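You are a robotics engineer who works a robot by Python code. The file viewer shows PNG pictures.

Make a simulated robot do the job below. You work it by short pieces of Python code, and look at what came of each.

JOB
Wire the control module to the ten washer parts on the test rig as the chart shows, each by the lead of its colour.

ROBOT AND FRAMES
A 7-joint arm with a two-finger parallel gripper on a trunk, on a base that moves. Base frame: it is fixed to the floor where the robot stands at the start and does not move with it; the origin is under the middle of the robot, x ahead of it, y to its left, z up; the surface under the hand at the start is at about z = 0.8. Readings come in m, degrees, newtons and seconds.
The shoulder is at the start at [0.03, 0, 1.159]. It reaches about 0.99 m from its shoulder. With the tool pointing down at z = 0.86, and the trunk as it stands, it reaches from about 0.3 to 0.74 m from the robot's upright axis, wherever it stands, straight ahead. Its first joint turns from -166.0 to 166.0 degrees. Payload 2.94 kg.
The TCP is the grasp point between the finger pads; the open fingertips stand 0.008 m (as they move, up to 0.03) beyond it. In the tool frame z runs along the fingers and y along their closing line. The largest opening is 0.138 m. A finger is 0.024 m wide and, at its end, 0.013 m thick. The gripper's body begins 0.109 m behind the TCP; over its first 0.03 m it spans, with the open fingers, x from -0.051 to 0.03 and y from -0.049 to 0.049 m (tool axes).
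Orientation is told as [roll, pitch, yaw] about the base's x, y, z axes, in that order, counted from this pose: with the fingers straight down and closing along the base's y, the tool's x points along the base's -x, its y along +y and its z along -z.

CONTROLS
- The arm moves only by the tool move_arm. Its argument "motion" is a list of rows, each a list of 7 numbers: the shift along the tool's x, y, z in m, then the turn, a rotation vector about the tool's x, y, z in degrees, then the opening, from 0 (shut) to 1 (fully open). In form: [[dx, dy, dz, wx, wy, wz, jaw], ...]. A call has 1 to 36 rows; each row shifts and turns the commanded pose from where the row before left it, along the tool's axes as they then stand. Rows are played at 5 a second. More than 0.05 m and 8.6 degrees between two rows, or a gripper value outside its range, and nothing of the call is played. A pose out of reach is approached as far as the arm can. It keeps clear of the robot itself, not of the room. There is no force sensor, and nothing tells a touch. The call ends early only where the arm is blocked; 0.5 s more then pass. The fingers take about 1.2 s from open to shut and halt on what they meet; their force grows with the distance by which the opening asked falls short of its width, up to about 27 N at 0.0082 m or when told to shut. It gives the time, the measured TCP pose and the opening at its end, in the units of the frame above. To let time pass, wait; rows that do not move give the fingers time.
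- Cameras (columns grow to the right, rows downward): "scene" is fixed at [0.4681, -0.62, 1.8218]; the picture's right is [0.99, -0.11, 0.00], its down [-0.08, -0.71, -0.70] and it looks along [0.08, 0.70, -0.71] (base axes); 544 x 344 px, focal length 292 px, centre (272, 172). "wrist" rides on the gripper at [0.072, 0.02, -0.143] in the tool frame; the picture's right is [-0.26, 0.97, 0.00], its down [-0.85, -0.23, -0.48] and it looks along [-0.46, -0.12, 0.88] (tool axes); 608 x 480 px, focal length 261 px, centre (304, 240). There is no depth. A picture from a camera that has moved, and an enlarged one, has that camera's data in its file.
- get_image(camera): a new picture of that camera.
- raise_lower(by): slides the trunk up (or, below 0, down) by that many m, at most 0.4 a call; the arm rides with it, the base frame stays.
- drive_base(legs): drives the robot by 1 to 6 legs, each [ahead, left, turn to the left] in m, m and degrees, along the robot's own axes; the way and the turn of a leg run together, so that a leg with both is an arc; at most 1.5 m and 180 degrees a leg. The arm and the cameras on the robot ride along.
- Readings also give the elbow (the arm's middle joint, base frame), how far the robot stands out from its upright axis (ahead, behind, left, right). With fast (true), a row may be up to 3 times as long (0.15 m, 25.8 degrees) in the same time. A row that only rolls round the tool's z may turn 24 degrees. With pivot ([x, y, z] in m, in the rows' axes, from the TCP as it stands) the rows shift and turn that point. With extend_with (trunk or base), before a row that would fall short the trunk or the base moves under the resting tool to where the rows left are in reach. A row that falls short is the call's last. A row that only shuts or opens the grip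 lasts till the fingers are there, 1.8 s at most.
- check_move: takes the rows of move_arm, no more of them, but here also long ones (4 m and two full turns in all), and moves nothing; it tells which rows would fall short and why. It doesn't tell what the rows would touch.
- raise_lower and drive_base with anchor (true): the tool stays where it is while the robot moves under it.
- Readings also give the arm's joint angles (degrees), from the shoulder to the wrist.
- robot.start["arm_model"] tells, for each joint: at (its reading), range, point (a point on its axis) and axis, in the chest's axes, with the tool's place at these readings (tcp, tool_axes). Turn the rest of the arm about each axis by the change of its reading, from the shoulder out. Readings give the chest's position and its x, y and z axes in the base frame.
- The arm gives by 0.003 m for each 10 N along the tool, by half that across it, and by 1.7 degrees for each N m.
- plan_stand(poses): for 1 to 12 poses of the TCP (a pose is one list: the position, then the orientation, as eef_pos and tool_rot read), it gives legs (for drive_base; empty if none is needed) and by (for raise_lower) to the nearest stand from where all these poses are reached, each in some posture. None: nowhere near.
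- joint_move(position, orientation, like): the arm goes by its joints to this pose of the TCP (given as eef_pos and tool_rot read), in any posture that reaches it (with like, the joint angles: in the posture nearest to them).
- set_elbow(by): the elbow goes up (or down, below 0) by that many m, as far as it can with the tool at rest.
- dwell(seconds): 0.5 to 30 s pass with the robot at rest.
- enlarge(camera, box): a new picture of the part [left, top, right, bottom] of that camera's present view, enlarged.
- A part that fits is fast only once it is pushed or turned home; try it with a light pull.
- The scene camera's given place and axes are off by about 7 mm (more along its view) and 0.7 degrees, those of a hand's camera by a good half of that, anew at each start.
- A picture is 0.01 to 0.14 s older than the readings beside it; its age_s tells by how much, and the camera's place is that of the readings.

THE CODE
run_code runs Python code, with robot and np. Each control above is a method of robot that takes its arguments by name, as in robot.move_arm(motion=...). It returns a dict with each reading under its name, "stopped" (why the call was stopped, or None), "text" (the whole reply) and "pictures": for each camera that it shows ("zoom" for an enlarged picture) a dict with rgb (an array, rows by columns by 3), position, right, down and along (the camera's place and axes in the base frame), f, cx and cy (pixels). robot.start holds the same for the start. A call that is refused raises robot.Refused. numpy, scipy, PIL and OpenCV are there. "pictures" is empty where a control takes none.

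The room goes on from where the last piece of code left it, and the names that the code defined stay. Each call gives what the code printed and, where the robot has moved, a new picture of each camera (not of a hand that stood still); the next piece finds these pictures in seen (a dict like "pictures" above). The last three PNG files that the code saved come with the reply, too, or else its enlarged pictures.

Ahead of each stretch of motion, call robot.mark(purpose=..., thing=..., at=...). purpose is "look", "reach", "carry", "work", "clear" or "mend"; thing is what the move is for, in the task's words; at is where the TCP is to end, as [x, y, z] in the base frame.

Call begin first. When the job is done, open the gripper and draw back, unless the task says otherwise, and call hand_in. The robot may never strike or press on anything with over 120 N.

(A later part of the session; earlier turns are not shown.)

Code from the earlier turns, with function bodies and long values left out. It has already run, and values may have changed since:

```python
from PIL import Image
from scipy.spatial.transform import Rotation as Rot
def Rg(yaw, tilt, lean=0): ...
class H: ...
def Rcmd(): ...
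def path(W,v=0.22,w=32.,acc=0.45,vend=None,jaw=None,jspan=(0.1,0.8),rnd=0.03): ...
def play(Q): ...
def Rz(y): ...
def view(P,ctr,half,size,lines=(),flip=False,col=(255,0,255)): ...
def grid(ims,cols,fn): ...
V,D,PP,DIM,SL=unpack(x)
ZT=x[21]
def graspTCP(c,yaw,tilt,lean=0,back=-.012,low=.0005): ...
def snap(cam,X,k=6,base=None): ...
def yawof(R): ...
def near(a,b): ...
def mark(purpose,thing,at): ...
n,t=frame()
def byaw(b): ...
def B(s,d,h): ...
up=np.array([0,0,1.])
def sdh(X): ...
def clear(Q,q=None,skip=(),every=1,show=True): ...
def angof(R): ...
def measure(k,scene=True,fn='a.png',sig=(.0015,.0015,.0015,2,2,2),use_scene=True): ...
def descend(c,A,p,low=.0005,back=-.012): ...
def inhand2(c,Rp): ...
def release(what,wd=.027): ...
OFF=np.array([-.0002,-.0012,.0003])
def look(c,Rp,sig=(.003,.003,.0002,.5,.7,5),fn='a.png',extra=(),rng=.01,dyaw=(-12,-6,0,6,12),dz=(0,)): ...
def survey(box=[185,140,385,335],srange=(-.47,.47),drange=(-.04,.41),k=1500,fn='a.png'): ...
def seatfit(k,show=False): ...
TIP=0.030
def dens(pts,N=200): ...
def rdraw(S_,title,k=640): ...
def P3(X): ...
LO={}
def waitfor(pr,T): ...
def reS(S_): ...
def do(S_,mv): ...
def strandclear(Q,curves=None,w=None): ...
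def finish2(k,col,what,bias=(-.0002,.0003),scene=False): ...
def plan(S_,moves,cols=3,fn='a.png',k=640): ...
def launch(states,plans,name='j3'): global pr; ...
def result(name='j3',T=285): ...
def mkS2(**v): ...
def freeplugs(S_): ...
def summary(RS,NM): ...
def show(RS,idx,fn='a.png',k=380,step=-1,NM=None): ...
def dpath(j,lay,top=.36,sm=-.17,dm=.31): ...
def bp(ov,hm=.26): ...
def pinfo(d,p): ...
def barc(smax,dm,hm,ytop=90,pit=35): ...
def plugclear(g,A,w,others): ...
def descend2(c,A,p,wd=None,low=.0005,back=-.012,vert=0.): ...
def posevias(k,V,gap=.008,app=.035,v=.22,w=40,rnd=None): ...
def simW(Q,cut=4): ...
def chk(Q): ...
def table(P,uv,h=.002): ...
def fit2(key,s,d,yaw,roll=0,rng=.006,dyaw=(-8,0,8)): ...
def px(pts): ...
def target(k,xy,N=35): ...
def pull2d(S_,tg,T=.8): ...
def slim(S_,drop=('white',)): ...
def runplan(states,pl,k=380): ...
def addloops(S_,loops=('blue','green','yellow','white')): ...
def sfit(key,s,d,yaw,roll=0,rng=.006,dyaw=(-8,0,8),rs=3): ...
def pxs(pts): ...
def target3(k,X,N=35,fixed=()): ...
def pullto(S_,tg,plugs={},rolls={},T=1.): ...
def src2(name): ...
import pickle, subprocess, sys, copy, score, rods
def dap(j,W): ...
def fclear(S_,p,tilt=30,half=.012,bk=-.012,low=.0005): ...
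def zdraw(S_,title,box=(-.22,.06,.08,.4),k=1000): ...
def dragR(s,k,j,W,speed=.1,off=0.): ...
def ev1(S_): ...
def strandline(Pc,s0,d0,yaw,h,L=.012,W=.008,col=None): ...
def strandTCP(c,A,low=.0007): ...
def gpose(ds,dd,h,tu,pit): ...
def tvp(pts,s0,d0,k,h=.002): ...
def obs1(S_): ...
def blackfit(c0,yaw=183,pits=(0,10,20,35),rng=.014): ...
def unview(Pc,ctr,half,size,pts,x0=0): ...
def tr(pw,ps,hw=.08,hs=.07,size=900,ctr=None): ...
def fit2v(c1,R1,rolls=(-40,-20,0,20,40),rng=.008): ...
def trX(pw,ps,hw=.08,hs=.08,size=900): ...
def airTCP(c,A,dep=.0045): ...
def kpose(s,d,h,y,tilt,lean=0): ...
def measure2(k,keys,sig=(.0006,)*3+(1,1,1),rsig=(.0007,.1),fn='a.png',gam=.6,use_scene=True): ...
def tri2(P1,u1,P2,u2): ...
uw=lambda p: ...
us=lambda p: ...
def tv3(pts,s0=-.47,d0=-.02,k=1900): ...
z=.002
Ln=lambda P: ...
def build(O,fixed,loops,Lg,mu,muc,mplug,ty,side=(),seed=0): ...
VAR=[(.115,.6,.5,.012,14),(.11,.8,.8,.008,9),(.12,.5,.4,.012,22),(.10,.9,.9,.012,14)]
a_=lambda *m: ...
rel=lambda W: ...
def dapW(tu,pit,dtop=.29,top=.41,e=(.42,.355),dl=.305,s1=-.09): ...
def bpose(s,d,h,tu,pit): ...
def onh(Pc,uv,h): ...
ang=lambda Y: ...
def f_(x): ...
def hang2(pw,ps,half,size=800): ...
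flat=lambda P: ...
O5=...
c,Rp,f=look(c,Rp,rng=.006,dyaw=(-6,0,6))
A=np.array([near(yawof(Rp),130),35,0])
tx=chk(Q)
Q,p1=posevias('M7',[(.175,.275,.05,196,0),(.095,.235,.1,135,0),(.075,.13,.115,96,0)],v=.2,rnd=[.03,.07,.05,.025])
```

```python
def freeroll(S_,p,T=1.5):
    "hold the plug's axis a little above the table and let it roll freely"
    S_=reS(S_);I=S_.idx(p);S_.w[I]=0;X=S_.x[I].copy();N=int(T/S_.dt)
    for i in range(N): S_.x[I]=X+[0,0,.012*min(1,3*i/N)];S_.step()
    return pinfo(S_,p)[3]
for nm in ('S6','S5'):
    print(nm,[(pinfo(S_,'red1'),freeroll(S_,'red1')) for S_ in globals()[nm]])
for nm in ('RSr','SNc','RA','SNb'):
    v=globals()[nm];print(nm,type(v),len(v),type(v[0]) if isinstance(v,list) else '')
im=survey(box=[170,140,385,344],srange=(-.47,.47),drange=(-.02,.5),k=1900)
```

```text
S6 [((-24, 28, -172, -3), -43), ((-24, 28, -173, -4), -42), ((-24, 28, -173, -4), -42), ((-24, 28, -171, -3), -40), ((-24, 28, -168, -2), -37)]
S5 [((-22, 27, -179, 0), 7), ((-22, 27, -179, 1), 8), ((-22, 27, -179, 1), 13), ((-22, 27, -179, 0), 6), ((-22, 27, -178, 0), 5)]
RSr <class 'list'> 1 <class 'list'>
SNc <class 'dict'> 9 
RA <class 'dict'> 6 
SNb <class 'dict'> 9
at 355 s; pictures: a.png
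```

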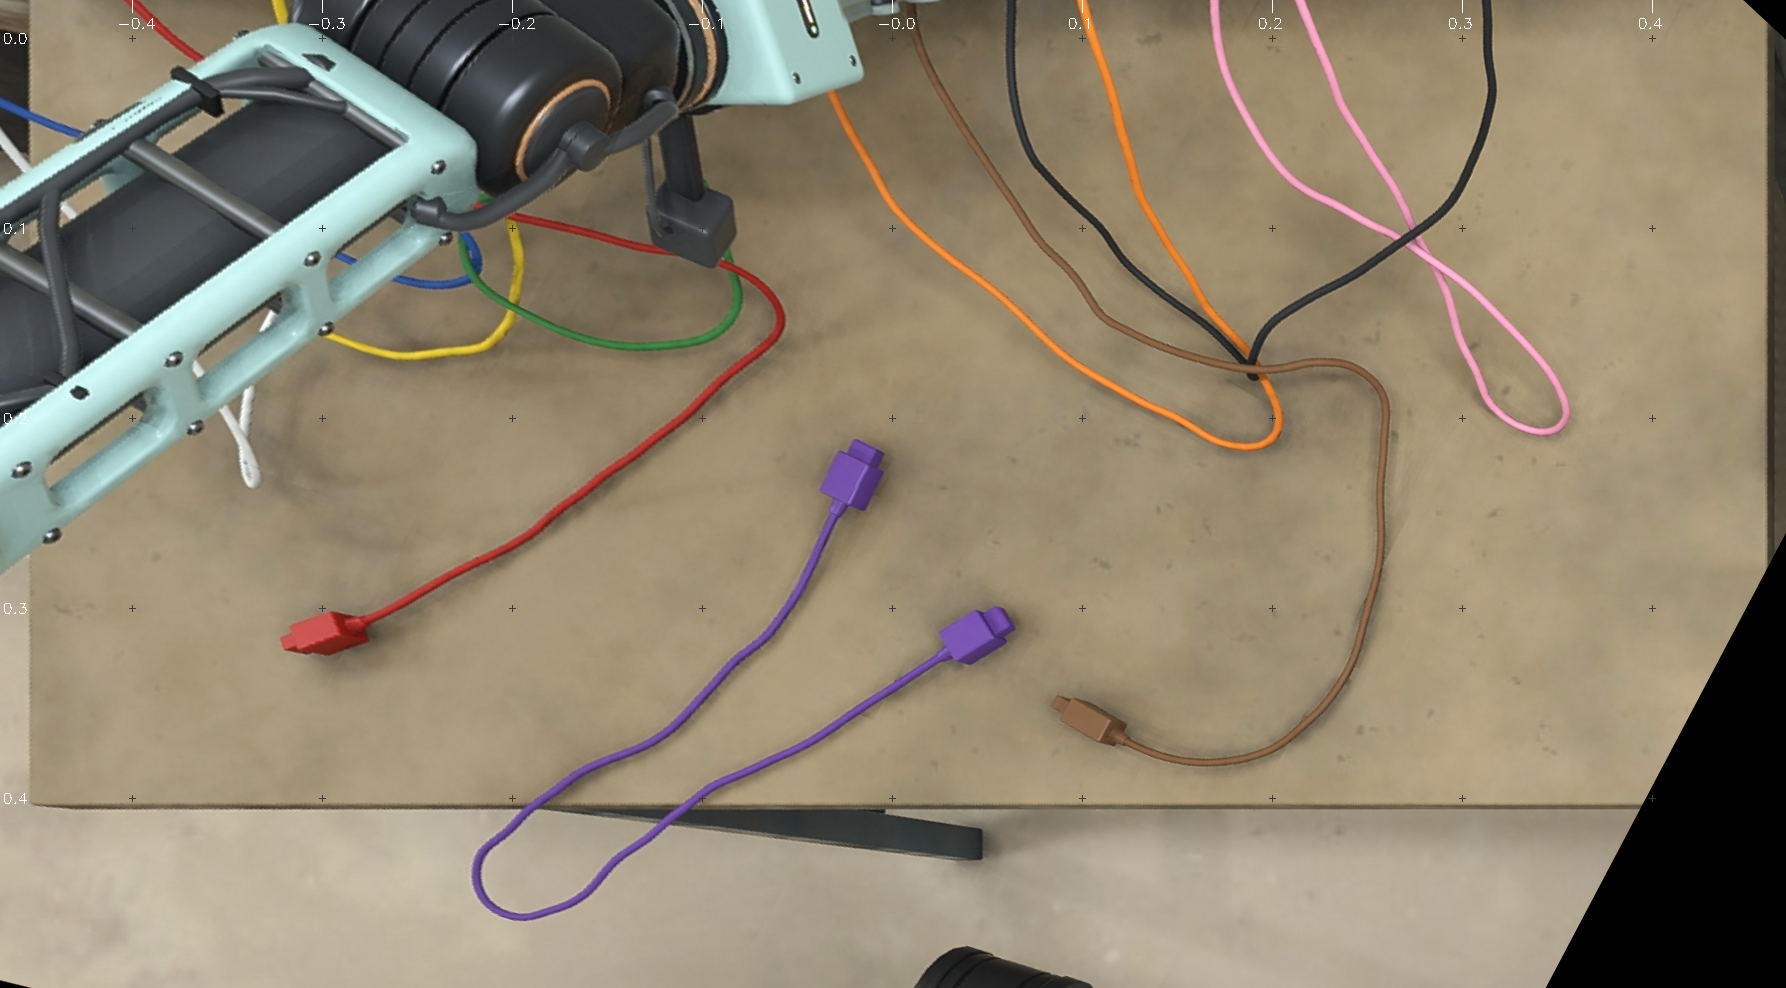

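```python
ims=[sfit('brown1',.107,.36,160,roll=90,rng=.008),sfit('purple1',.0441,.316,32),sfit('purple2',-.0195,.234,63)];grid(ims,3,'b.png')
O6=dict(purple=tv3([(945,655,.006),(880,697,z),(810,742,z),(760,767,z),(705,790,z),(665,823,z),(615,860,z),(585,895,z),(530,916,z),(495,908,z),(477,875,z),(492,842,z),(540,803,z),(590,768,z),(660,738,z),(700,703,z),(735,665,z),(770,635,z),(800,595,z),(820,555,z),(838,508,.006)]),red=O5['red'],
 brown=np.vstack([tv3([(1130,741,.008),(1170,758,.003),(1220,762,z),(1275,746,z),(1320,710,z),(1355,660,z),(1377,580,z),(1382,490,z),(1385,410,.006),(1370,375,.012),(1330,361,.018),(1250,369,.026),(1170,350,.034),(1105,316,.044),(1070,270,.056),(1030,225,.067),(985,155,.082),(935,70,.098)]),[[.072,-.031,.1045]]]))
LO['black']=np.vstack([[[.12,-.031,.1045]],tv3([(1012,50,.1),(1016,100,.092),(1035,160,.078),(1085,212,.066),(1125,262,.052),(1180,302,.036),(1230,340,.02),(1253,376,.006),(1270,325,.03),(1320,290,.06),(1400,242,.095),(1460,190,.125),(1490,100,.15),(1487,0,.18)]),[[.378,-.065,.212],[.378,-.041,.2245]]])
print({k:round(Ln(v),3) for k,v in O6.items()},Ln(LO['black']))
def build2(O,fixed,loops,v,side,seed):
    Lg,mu,muc,mplug,ty=v;C={k:dens(P_,120) for k,P_ in {**O,**{k:LO[k] for k in loops}}.items()};S_=rods.Sim(C,Lg=Lg,mu=mu,muc=muc,mplug=mplug,seed=seed,boot=.0025);S_.gm=S_.m.copy();S_.ty=np.radians(ty)
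    for p in list(fixed)+[k+e for k in loops for e in '12']: S_.w[S_.idx(p)]=0;S_.free[S_.edg(p)]=0
    for k in loops: S_.gm[S_.keys.index(k)*S_.n+np.arange(S_.n)]=0
    S_.gm*=np.where((S_.x[:,2]>.02)|(S_.x[:,1]<-.405),.3,1)
    for p,ro in side:
        e=rods.unit(np.diff(S_.x,axis=0));E=S_.edg(p);S_.u[E]=S_.u[E]@Rot.from_rotvec(S_.pose(p)[1][:,0]*np.radians(ro)).as_matrix().T;R=S_.frames(e);S_.Qb=R[:-1].transpose(0,2,1)@R[1:]
    S_.run(.4);return S_
S10=[build2(O6,['red2','brown2'],['green','yellow','orange','black'],v,[('red1',-90),('brown1',90)],i) for i,v in enumerate(VAR)]
for S_ in S10: print([pinfo(S_,p) for p in ('red1','brown1','purple1','purple2')])
go=lambda p,to,*W:(p,to,[tuple(w)+(0,0) for w in W])
plans=[[go('purple2','M',(-.015,.225,.05,63),(.1,.16,.12,75),(.168,.09,.11,90))],[go('purple2','M',(-.015,.23,.05,63),(.12,.24,.11,70),(.168,.12,.115,90))],[go('purple2','M',(-.015,.23,.05,63),(.1,.22,.22,80),(.168,.11,.15,90))],
 [go('purple1','M',(.05,.31,.05,32),(.14,.2,.12,65),(.168,.1,.11,90))],[go('purple1','M',(.05,.31,.06,32),(.08,.2,.2,70),(.168,.1,.14,90))],[go('purple2','P',(-.015,.225,.05,63),(.09,.16,.2,80),(.126,.1,.23,90))]]
NM=['p2M direct','p2M front','p2M high','p1M','p1M high','p2P']
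launch(S10,plans);RS=result();show(RS,range(len(plans)),k=470,NM=NM)
for nm,r in zip(NM,RS):
    p='purple1' if 'p2' in nm else 'purple2';print(nm,[(pinfo(v[-1][2],p),freeroll(v[-1][2],p,1.)) for v in r])
```

```text
brown1 [0.1085 0.3606 0.0089] [148.8  -1.6  88.3] [(76, 83)]
purple1 [0.0441 0.316  0.0067] [31.7  0.   1.1] [(89, 100)]
purple2 [-0.0195  0.2339  0.0067] [63.  -0.5  1.4] [(95, 99)]
{'purple': np.float64(0.582), 'red': np.float64(0.603), 'brown': np.float64(0.579)} 0.5542372733728894
[(-29, 32, -145, -90), (11, 36, 155, 90), (5, 32, 30, 0), (-2, 23, 65, 0)]
[(-29, 32, -145, -90), (11, 36, 155, 90), (5, 32, 29, 1), (-2, 23, 63, 1)]
[(-29, 32, -145, -90), (11, 36, 154, 90), (4, 32, 29, 1), (-2, 23, 63, 1)]
[(-29, 32, -145, -90), (11, 36, 155, 90), (5, 32, 30, 1), (-2, 23, 65, 1)]

p2M direct [((5, 32, 11, 0), 2), ((5, 32, 29, 0), -4), ((5, 32, -12, 0), 9), ((5, 32, 24, 0), 0)]
p2M front [((5, 32, -23, 0), 6), ((5, 32, 23, 0), -4), ((7, 33, -11, 0), 9), ((5, 32, -8, 0), 3)]
p2M high [((4, 32, -75, 0), 1), ((5, 32, 28, 0), -3), ((4, 32, -79, 0), -1), ((5, 32, -74, 0), 2)]
p1M [((-2, 23, 124, 0), -13), ((-2, 23, 121, 0), -11), ((-3, 23, -153, 0), -6), ((-2, 23, 127, 0), -2)]
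p1M high [((-2, 23, -175, 0), -8), ((-2, 23, 87, 1), 8), ((-2, 23, -171, 0), -8), ((-2, 23, 176, 0), -9)]
p2P [((4, 32, -80, 1), 28), ((5, 32, 10, 1), 4), ((4, 32, -73, 1), 32), ((5, 32, -30, 1), 25)]
at 355 s; pictures: b.png, a.png
```

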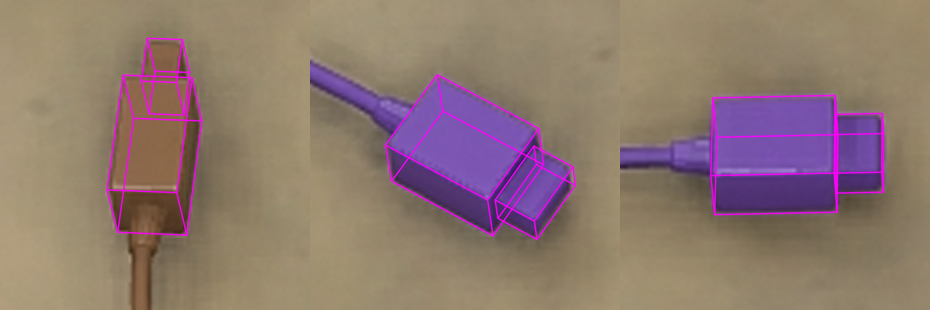

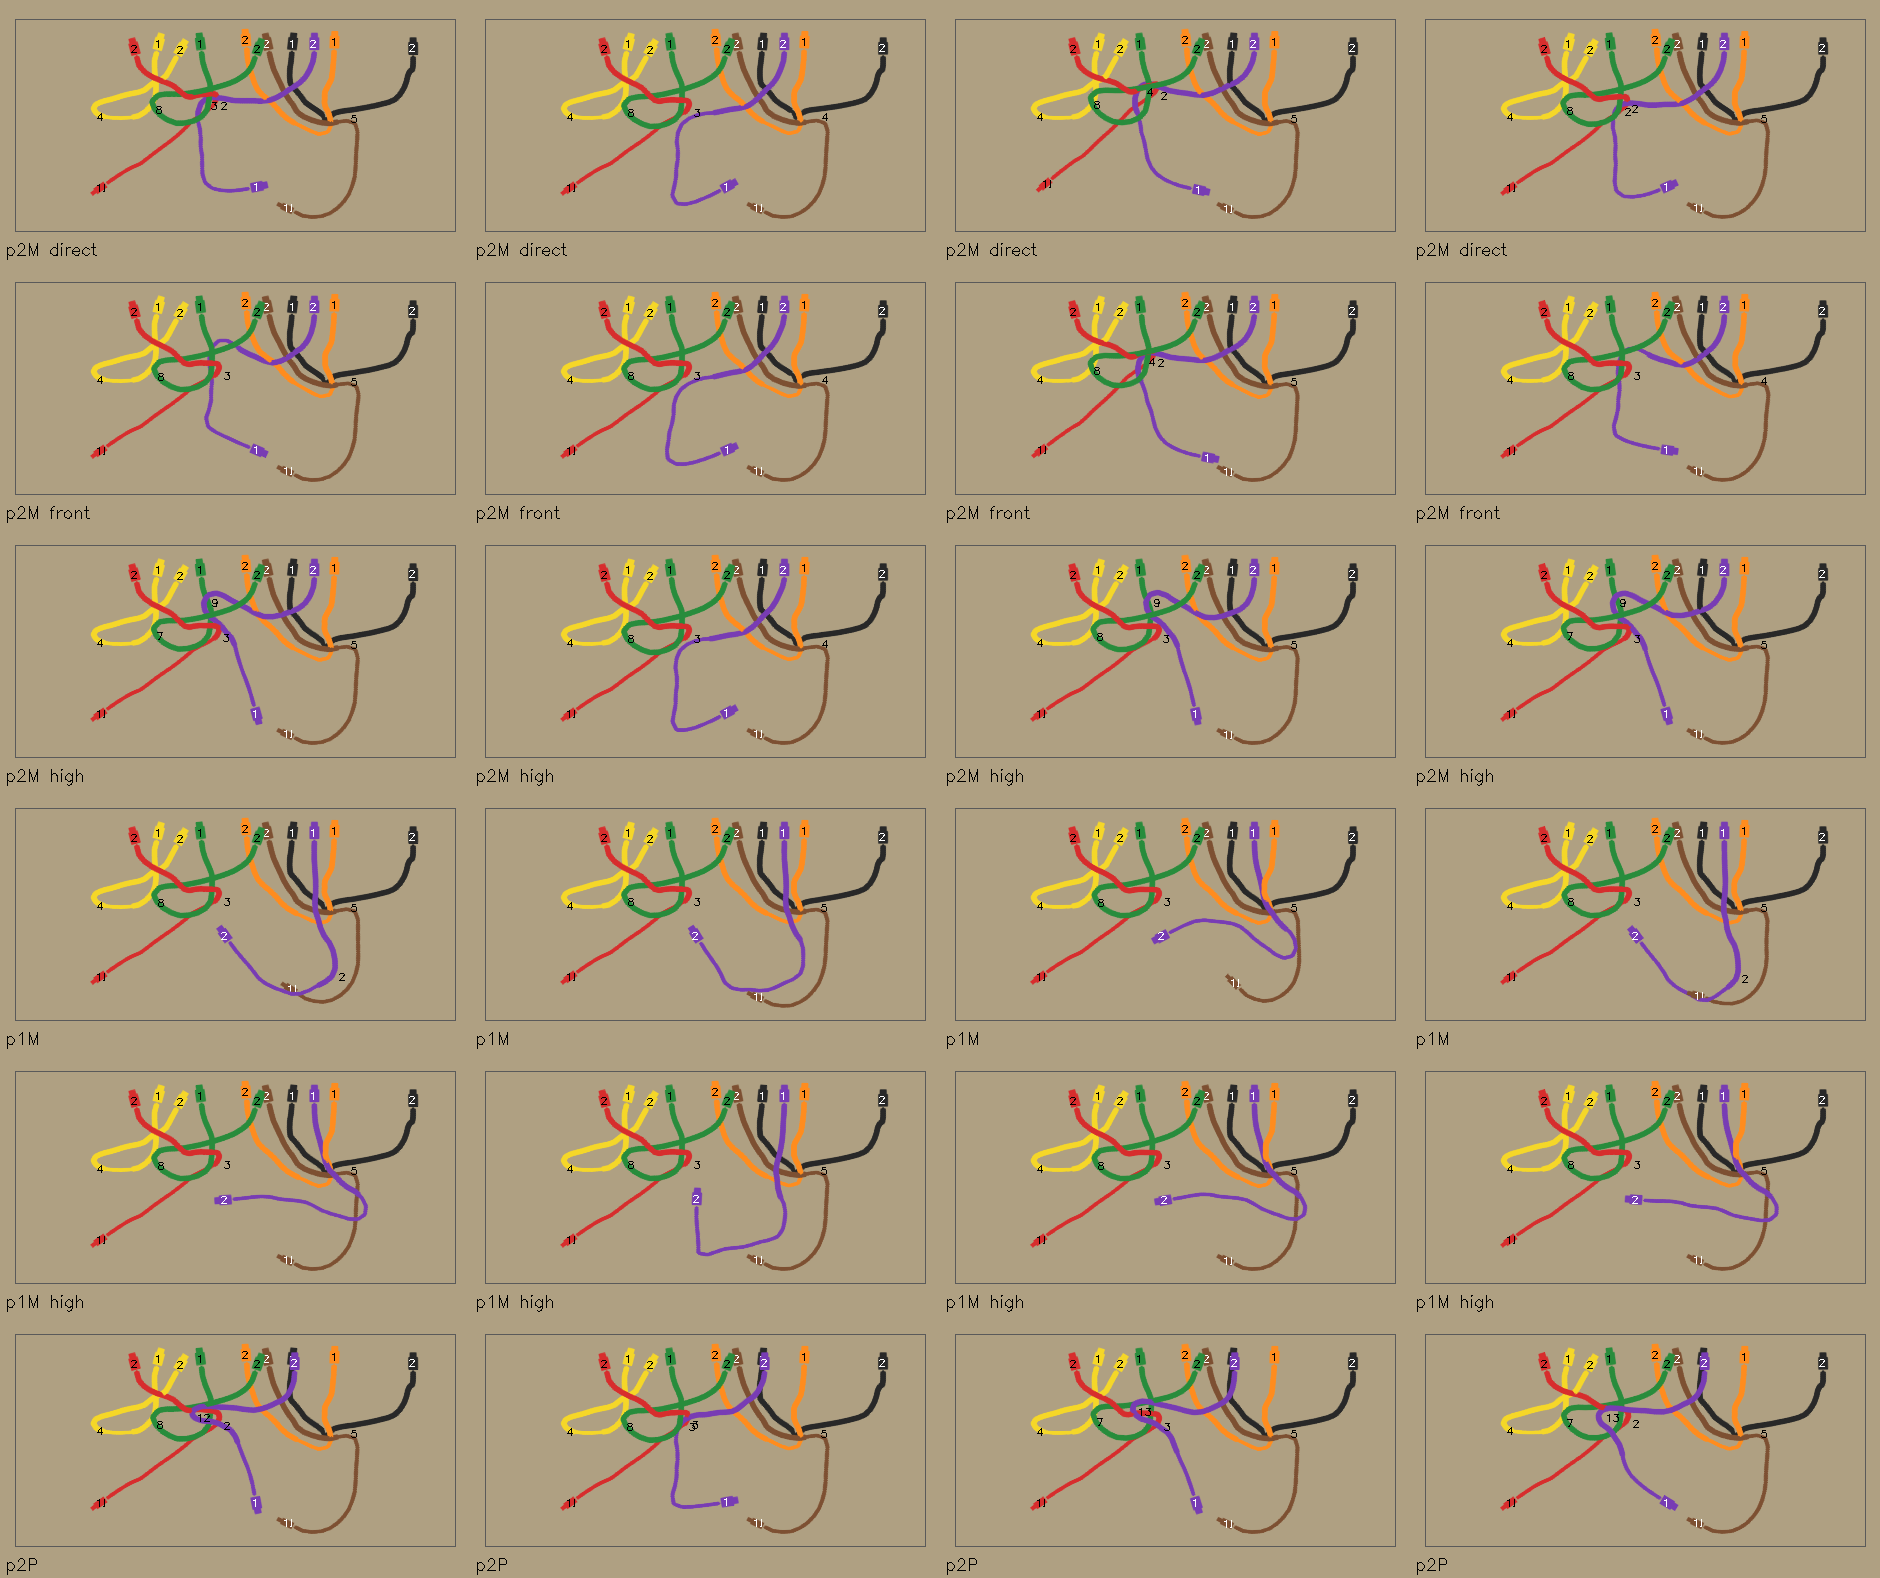

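```python
rM=go('red1','M',(-.28,.315,.06,195),(-.14,.3,.17,140),(-.035,.15,.13,95));bP=go('brown1','P',(.1,.355,.06,150),(.02,.25,.22,115),(-.04,.12,.23,92))
p1=go('purple1','M',(.05,.31,.05,32),(.13,.2,.13,65),(.168,.1,.115,90))
S11=[build2(O6,['red2','brown2'],['green','yellow','orange','black'],v,[],i) for i,v in enumerate(VAR)]
plans=[[p1,a_('purple2','P'),rM,bP],[rM,bP,p1,a_('purple2','P')]];NM=['B','A']
launch(S11,plans);RS=result()
for nm,r in zip(NM,RS): print(nm,[[round(m[0],1) for m in v] for v in r],max(m[1] for v in r for m in v))
for j,fn in enumerate(('a.png','b.png')): grid([rdraw(reS(v[i][2]),NM[j]+str(i),k=470) for i in range(4) for v in RS[j]],4,fn)
```

```text
B [[np.float64(0.2), np.float64(0.0), np.float64(0.6), np.float64(0.0)], [np.float64(0.2), np.float64(0.0), np.float64(0.6), np.float64(0.0)], [np.float64(0.2), np.float64(0.0), np.float64(0.6), np.float64(0.0)], [np.float64(0.2), np.float64(0.0), np.float64(0.6), np.float64(0.0)]] 1.7104585883930685
A [[np.float64(0.6), np.float64(0.0), np.float64(0.2), np.float64(2.0)], [np.float64(0.6), np.float64(0.0), np.float64(0.2), np.float64(0.0)], [np.float64(0.6), np.float64(0.0), np.float64(0.2), np.float64(2.0)], [np.float64(0.6), np.float64(0.0), np.float64(0.2), np.float64(2.0)]] 0.08255999179510931
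at 355 s; pictures: a.png, b.png
```

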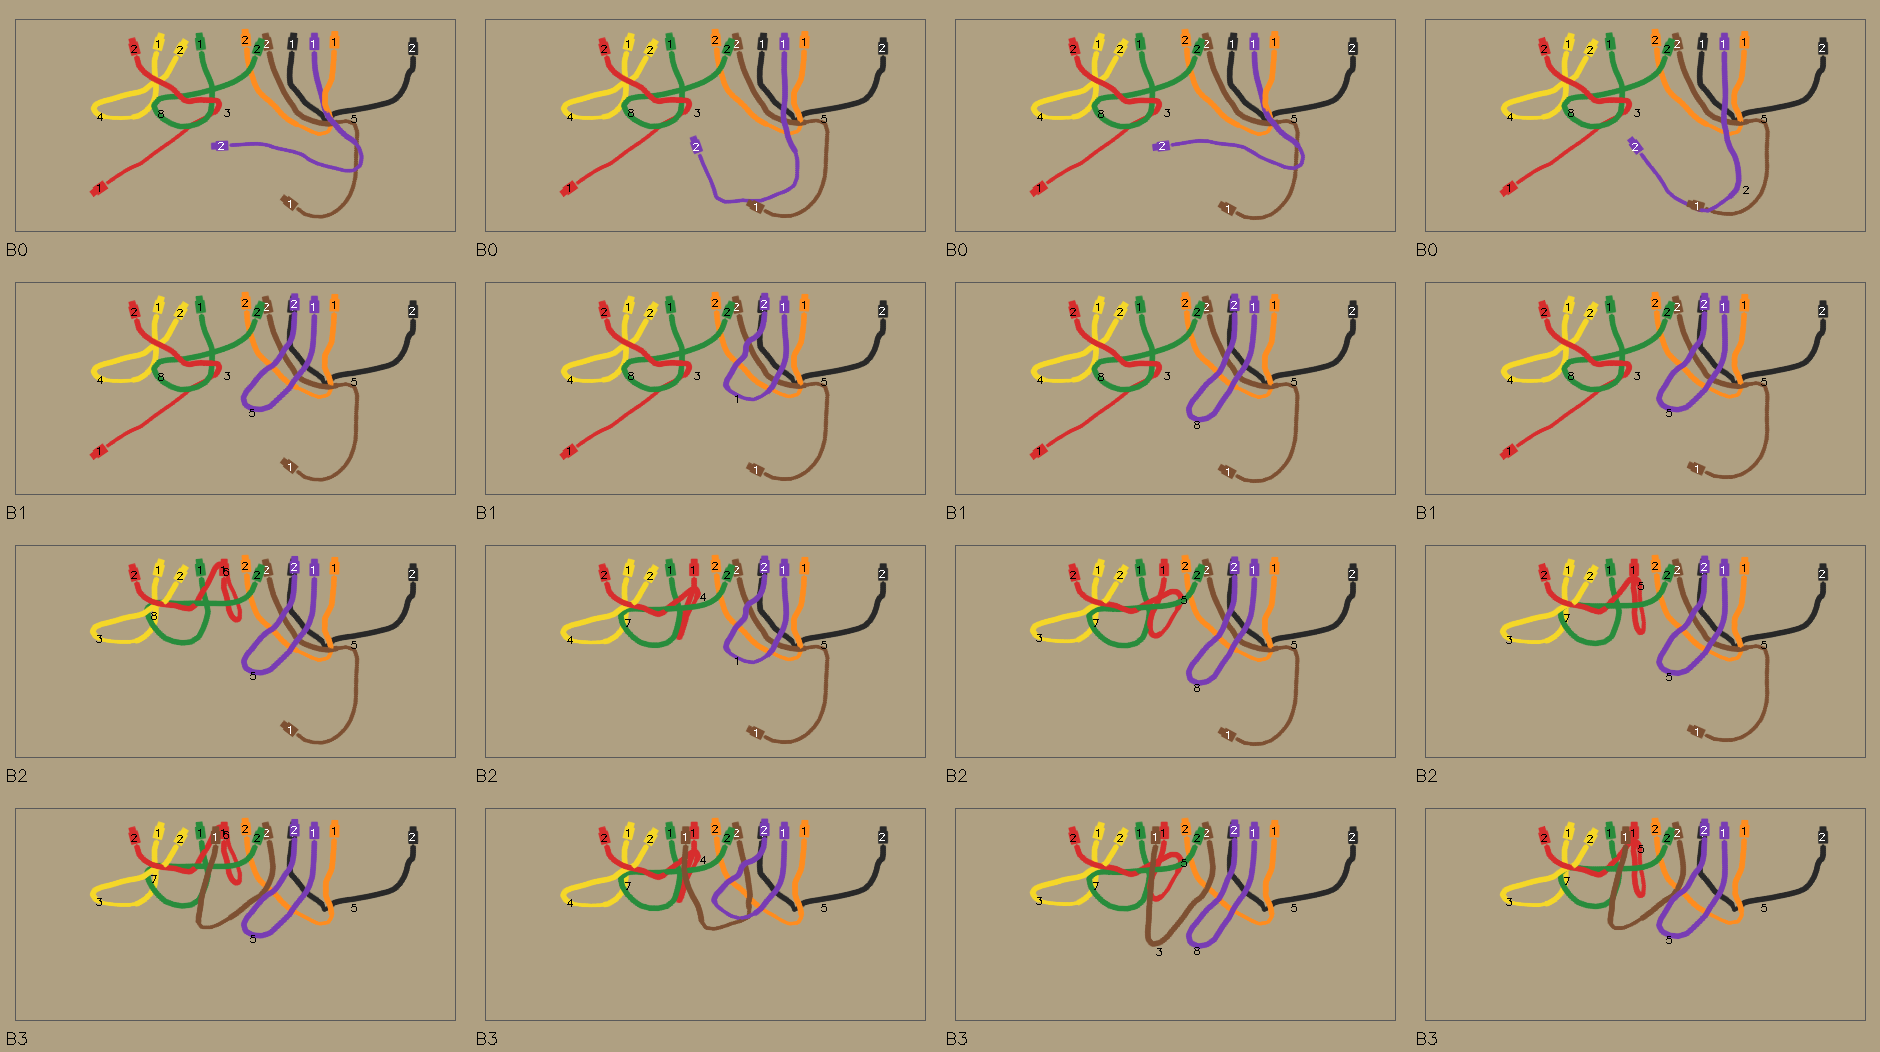

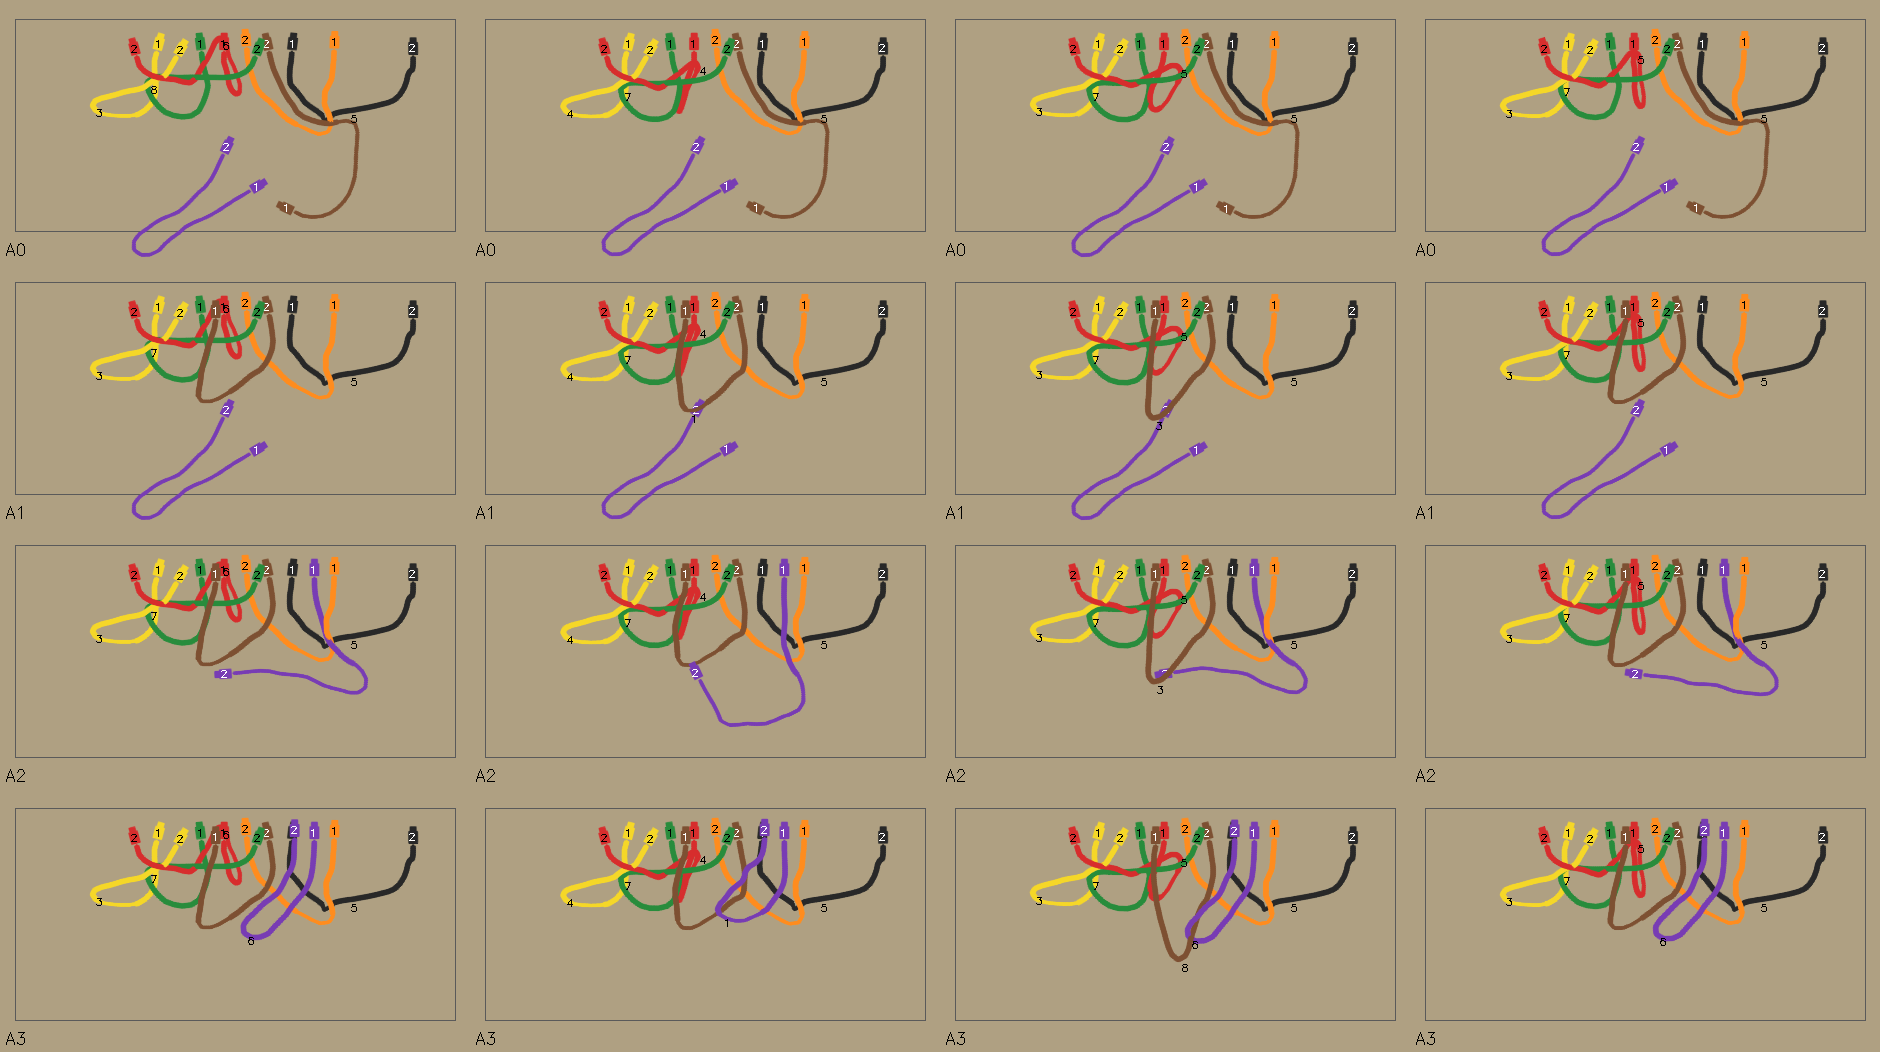

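```python
c,Rp=PP['red1'];yR=near(yawof(Rp),130);A=np.array([yR,35,0])
def tippose(c,A,X,h,side=1,bk=-.004,wd=.031):
    "X: the pushing pad's place from the plug's far bottom edge; side 1 pushes to the plug's right"
    r=-side*Rz(A[0])[:,1];return graspTCP(np.r_[c[:2],ZT+DIM[2]/2]+r*(X+DIM[2]/2+wd/2),*A,low=h,back=bk)
g=tippose(c,A,-.016,.0105)-OFF;u=-Rg(*A)[:,2]*.6+up*.4;u/=np.linalg.norm(u);preR=g+.035*u
def redpath(): return path([(H.p-.03*Rcmd()[:,2]-.015*n,H.a),(airTCP(B(.03,.22,.16),(byaw(115),33,0)),(byaw(115),33,0)),(airTCP(B(-.14,.3,.13),(byaw(165),33,0)),(byaw(165),33,0)),(preR+.03*u,A+[-6,0,0]),(preR,A)],v=.22,w=42,jaw=.031/.138,jspan=(.3,.7),rnd=[.02,.07,.07,.03])
Hs=H.jaw;H.jaw=.027/.138;Q=redpath();H.jaw=Hs
LO['brown']=O6['brown'];LO['red']=O6['red'][3:]
best,qs=clear(Q[1:]);print(strandclear(Q[2:]));print(chk(Q+[(g,A,.2)]),qs[:,1].min())
```

```text
clear: finger:20(bootM7,0) body:55(bootP6,0) table:133(cam,16) cam:131(bootP6,0) flange:125(bootP6,0) wrist:138(bootP6,0) forearm:157(bootP4,16) | n 17 q_end [ -23.   26.    4.  112.   38.   59. -130.    0.] maxerr 0.0 q7 -130.0 -38.0
{'yellow': '100(finger,15)', 'blue': '92(body,15)', 'green': '23(finger,0)', 'white': '17(finger,15)', 'pink': '135(finger,0)', 'orange': '43(finger,0)', 'black': '46(finger,0)', 'brown': '40(finger,0)', 'red': '91(finger,12)'}
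every row is in reach 5.25384408751836
at 355 s; pictures: scene, wrist
```

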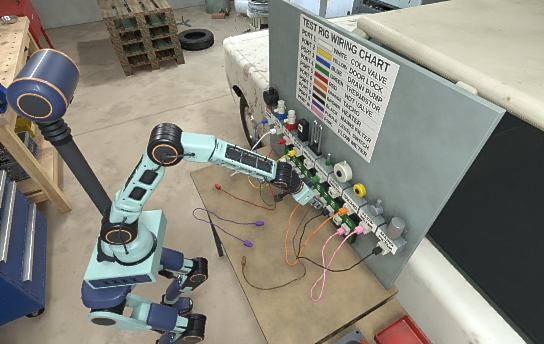

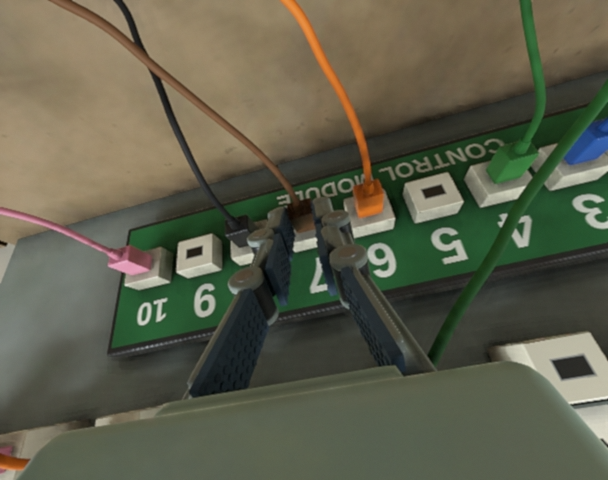

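```python
release('brown lead plug in port 7');Q=redpath();assert 'every row' in chk(Q)
mark('reach','red lead plug (on its narrow side)',g);play(Q)
c,Rp,f=look(c,Rp,extra=[seatfit('M7')],rng=.005,dyaw=(-4,0,4),sig=(.003,.003,.0002,1,.7,5));print(sdh(c[None]),f,sdh((H.lp+Rcmd()@[.012,0,TIP])[None]))
```

```text
t 355.7 pos [0.705  0.0916 0.9307] ang [21.2 34.2  0.3] off mm [ 0.6 -0.4  1.2] deg [ 0.24 -0.2  -0.14] open 0.0269 q [-8.4, 32.2, -6.7, 90.5, 30.9, 27.3, -41.0] chest 1.0286 
t 359.8 pos [0.331  0.3137 0.8761] ang [131.8  35.    0. ] off mm [ 2.6  0.3 -0. ] deg [ 0.05 -0.06 -0.26] open 0.0307 q [-11.6, 27.8, 17.5, 111.1, 31.8, 55.8, -125.1] chest 1.0305 
M7 brown right 0.22 up -0.00 out -0.11 [(60, 61)]
plug moved [-0.4  2.   0. ] h 8.9 [131.7   1.1 -89.7] [(40, 75)]
[[-0.2933  0.314   0.0089]] 0.5333333333333333 [[-0.2785  0.2985  0.0444]]
at 360 s; pictures: scene, wrist, a.png
```

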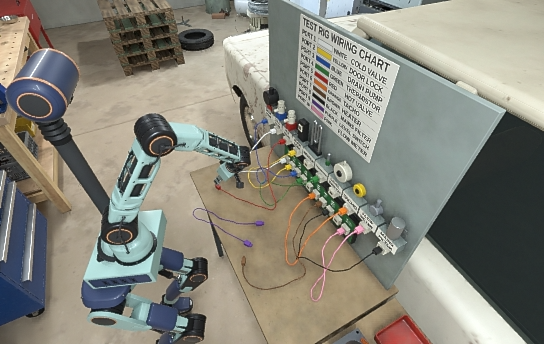

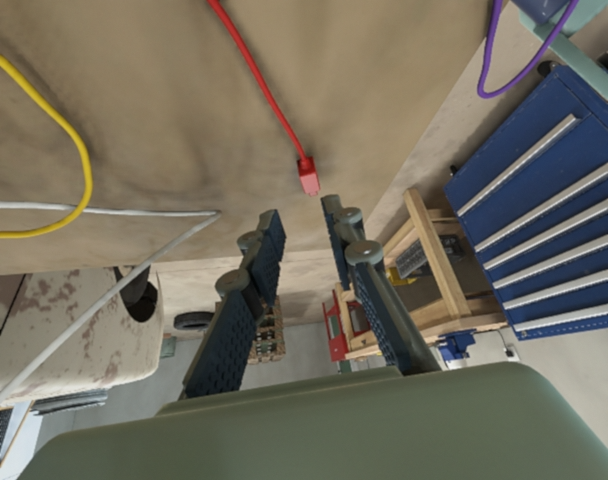

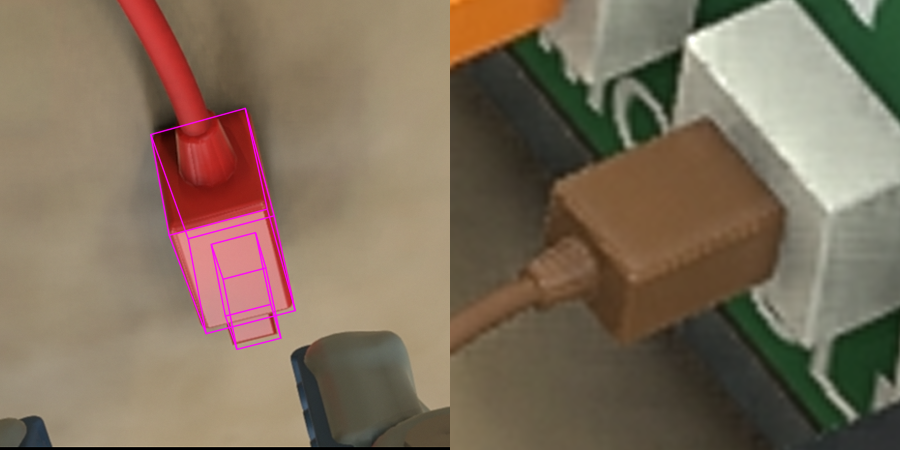

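```python
A=np.array([near(yawof(Rp),130),35,0]);offp=H.lp-H.p;cR0=c.copy()
tp=lambda X,h,side=1:(tippose(cR0,A,X,h,side)-offp,A)
Q=path([tp(-.0165,.022),tp(-.0165,.0105)],v=.07,acc=.25,rnd=.008)
Q+=[(*tp(X,h),H.jaw) for X,h in ((-.0145,.0105),(-.0115,.0128),(-.008,.0156),(-.004,.0174),(0,.018),(.003,.018),(.003,.018))]
mark('work','red lead plug, tip it flat',Q[-1][0]);play(Q)
c=np.r_[cR0[:2],ZT+DIM[2]/2]-Rz(A[0])[:,1]*.0156;WC=snap('wrist',c);SC=snap('scene',c)
grid([view(WC,c,.035,700),view(SC,c,.035,700)],2,'a.png')
```

```text
t 362.2 pos [0.3326 0.3357 0.8498] ang [131.7  35.    0. ] off mm [2.2 0.8 0.7] deg [ 0.    0.   -0.15] open 0.0307 q [-13.6, 32.2, 18.3, 109.4, 31.9, 52.0, -124.2] chest 1.0305
at 362 s; pictures: scene, wrist, a.png
```

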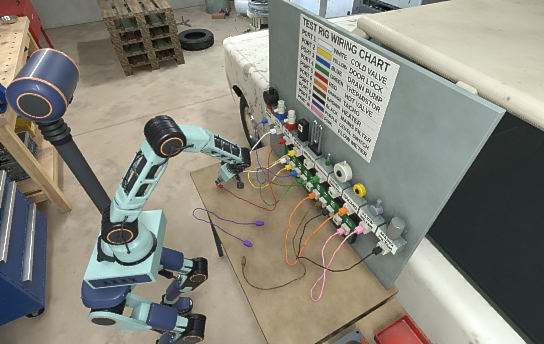

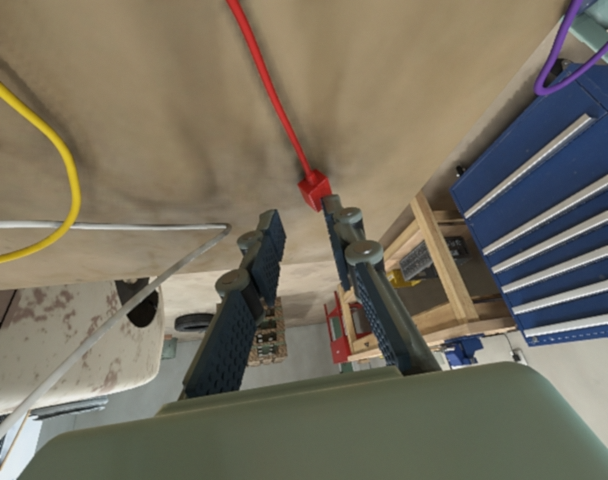

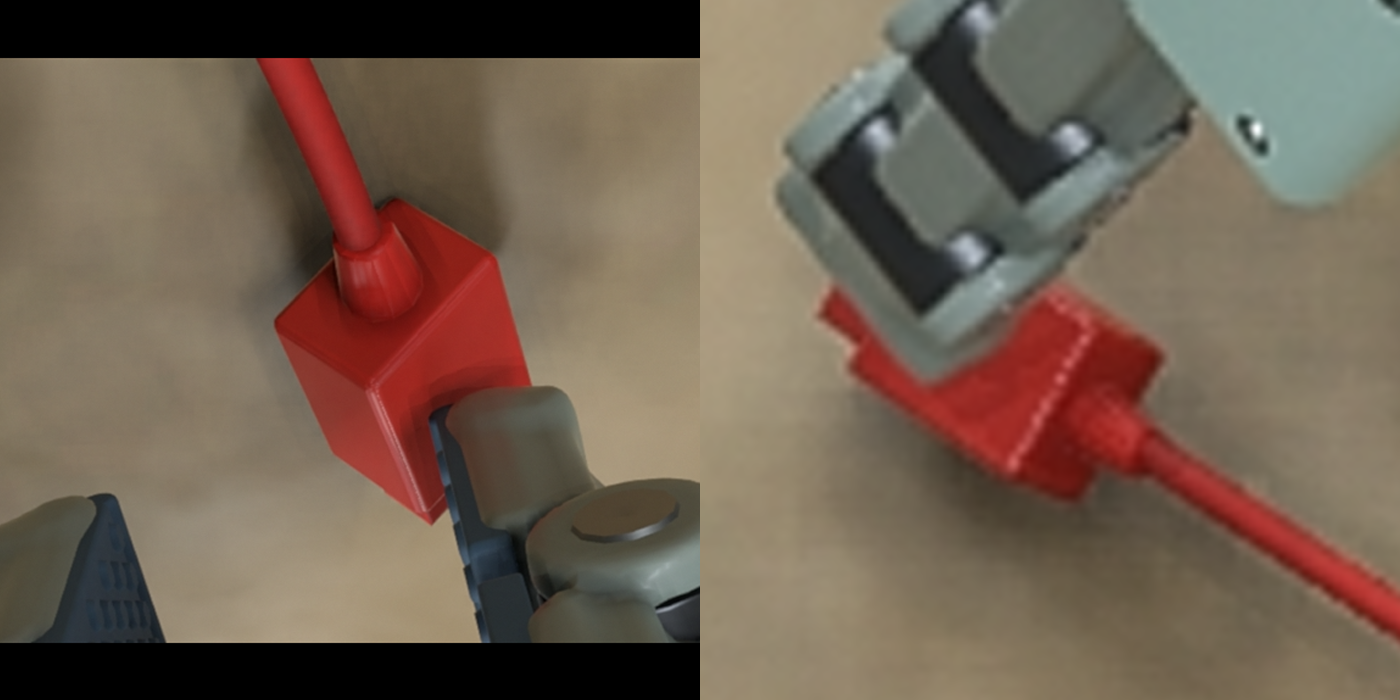

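```python
import inspect, time
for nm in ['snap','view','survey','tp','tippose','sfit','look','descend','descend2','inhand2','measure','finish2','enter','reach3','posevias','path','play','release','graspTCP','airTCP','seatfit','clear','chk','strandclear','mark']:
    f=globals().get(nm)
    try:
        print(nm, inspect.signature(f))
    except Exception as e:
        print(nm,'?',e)
print(DIM, OFF, H.p, getattr(H,'A',None))
```

```text
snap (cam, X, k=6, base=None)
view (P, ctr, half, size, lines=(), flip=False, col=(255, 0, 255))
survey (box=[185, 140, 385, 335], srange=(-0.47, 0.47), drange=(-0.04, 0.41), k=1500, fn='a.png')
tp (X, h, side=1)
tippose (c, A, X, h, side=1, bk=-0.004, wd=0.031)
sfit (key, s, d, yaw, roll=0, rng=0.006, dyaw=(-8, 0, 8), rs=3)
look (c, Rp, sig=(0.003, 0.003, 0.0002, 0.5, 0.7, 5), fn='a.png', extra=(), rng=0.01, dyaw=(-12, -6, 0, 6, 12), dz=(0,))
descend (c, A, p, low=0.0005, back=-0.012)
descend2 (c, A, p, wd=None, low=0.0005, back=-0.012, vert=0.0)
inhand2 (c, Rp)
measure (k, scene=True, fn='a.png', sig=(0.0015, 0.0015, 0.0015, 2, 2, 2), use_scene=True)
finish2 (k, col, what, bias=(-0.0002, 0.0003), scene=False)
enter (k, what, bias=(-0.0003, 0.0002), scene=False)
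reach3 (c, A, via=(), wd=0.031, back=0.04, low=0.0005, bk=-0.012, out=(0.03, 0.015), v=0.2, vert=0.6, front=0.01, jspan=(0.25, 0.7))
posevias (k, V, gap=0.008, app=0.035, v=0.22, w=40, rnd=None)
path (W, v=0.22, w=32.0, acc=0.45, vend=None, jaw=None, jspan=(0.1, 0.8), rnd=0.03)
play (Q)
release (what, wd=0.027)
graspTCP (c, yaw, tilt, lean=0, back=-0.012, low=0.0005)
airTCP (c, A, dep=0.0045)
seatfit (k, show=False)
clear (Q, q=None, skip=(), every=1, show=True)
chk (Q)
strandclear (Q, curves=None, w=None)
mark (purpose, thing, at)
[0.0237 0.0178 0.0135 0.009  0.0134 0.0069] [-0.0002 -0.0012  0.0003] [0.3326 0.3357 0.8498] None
at 362 s; pictures: none, as the robot has not moved
```

```python
from PIL import Image
w=robot.get_image(camera='wrist')['pictures']['wrist']
Image.fromarray(w['rgb']).resize((1216,960),Image.LANCZOS).save('b.png')
survey()
print(cR0, sdh(cR0))
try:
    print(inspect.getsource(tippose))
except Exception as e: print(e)
```

```text
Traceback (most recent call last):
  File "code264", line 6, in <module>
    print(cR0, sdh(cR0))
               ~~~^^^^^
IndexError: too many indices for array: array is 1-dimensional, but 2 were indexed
at 363 s; pictures: b.png, a.png
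```

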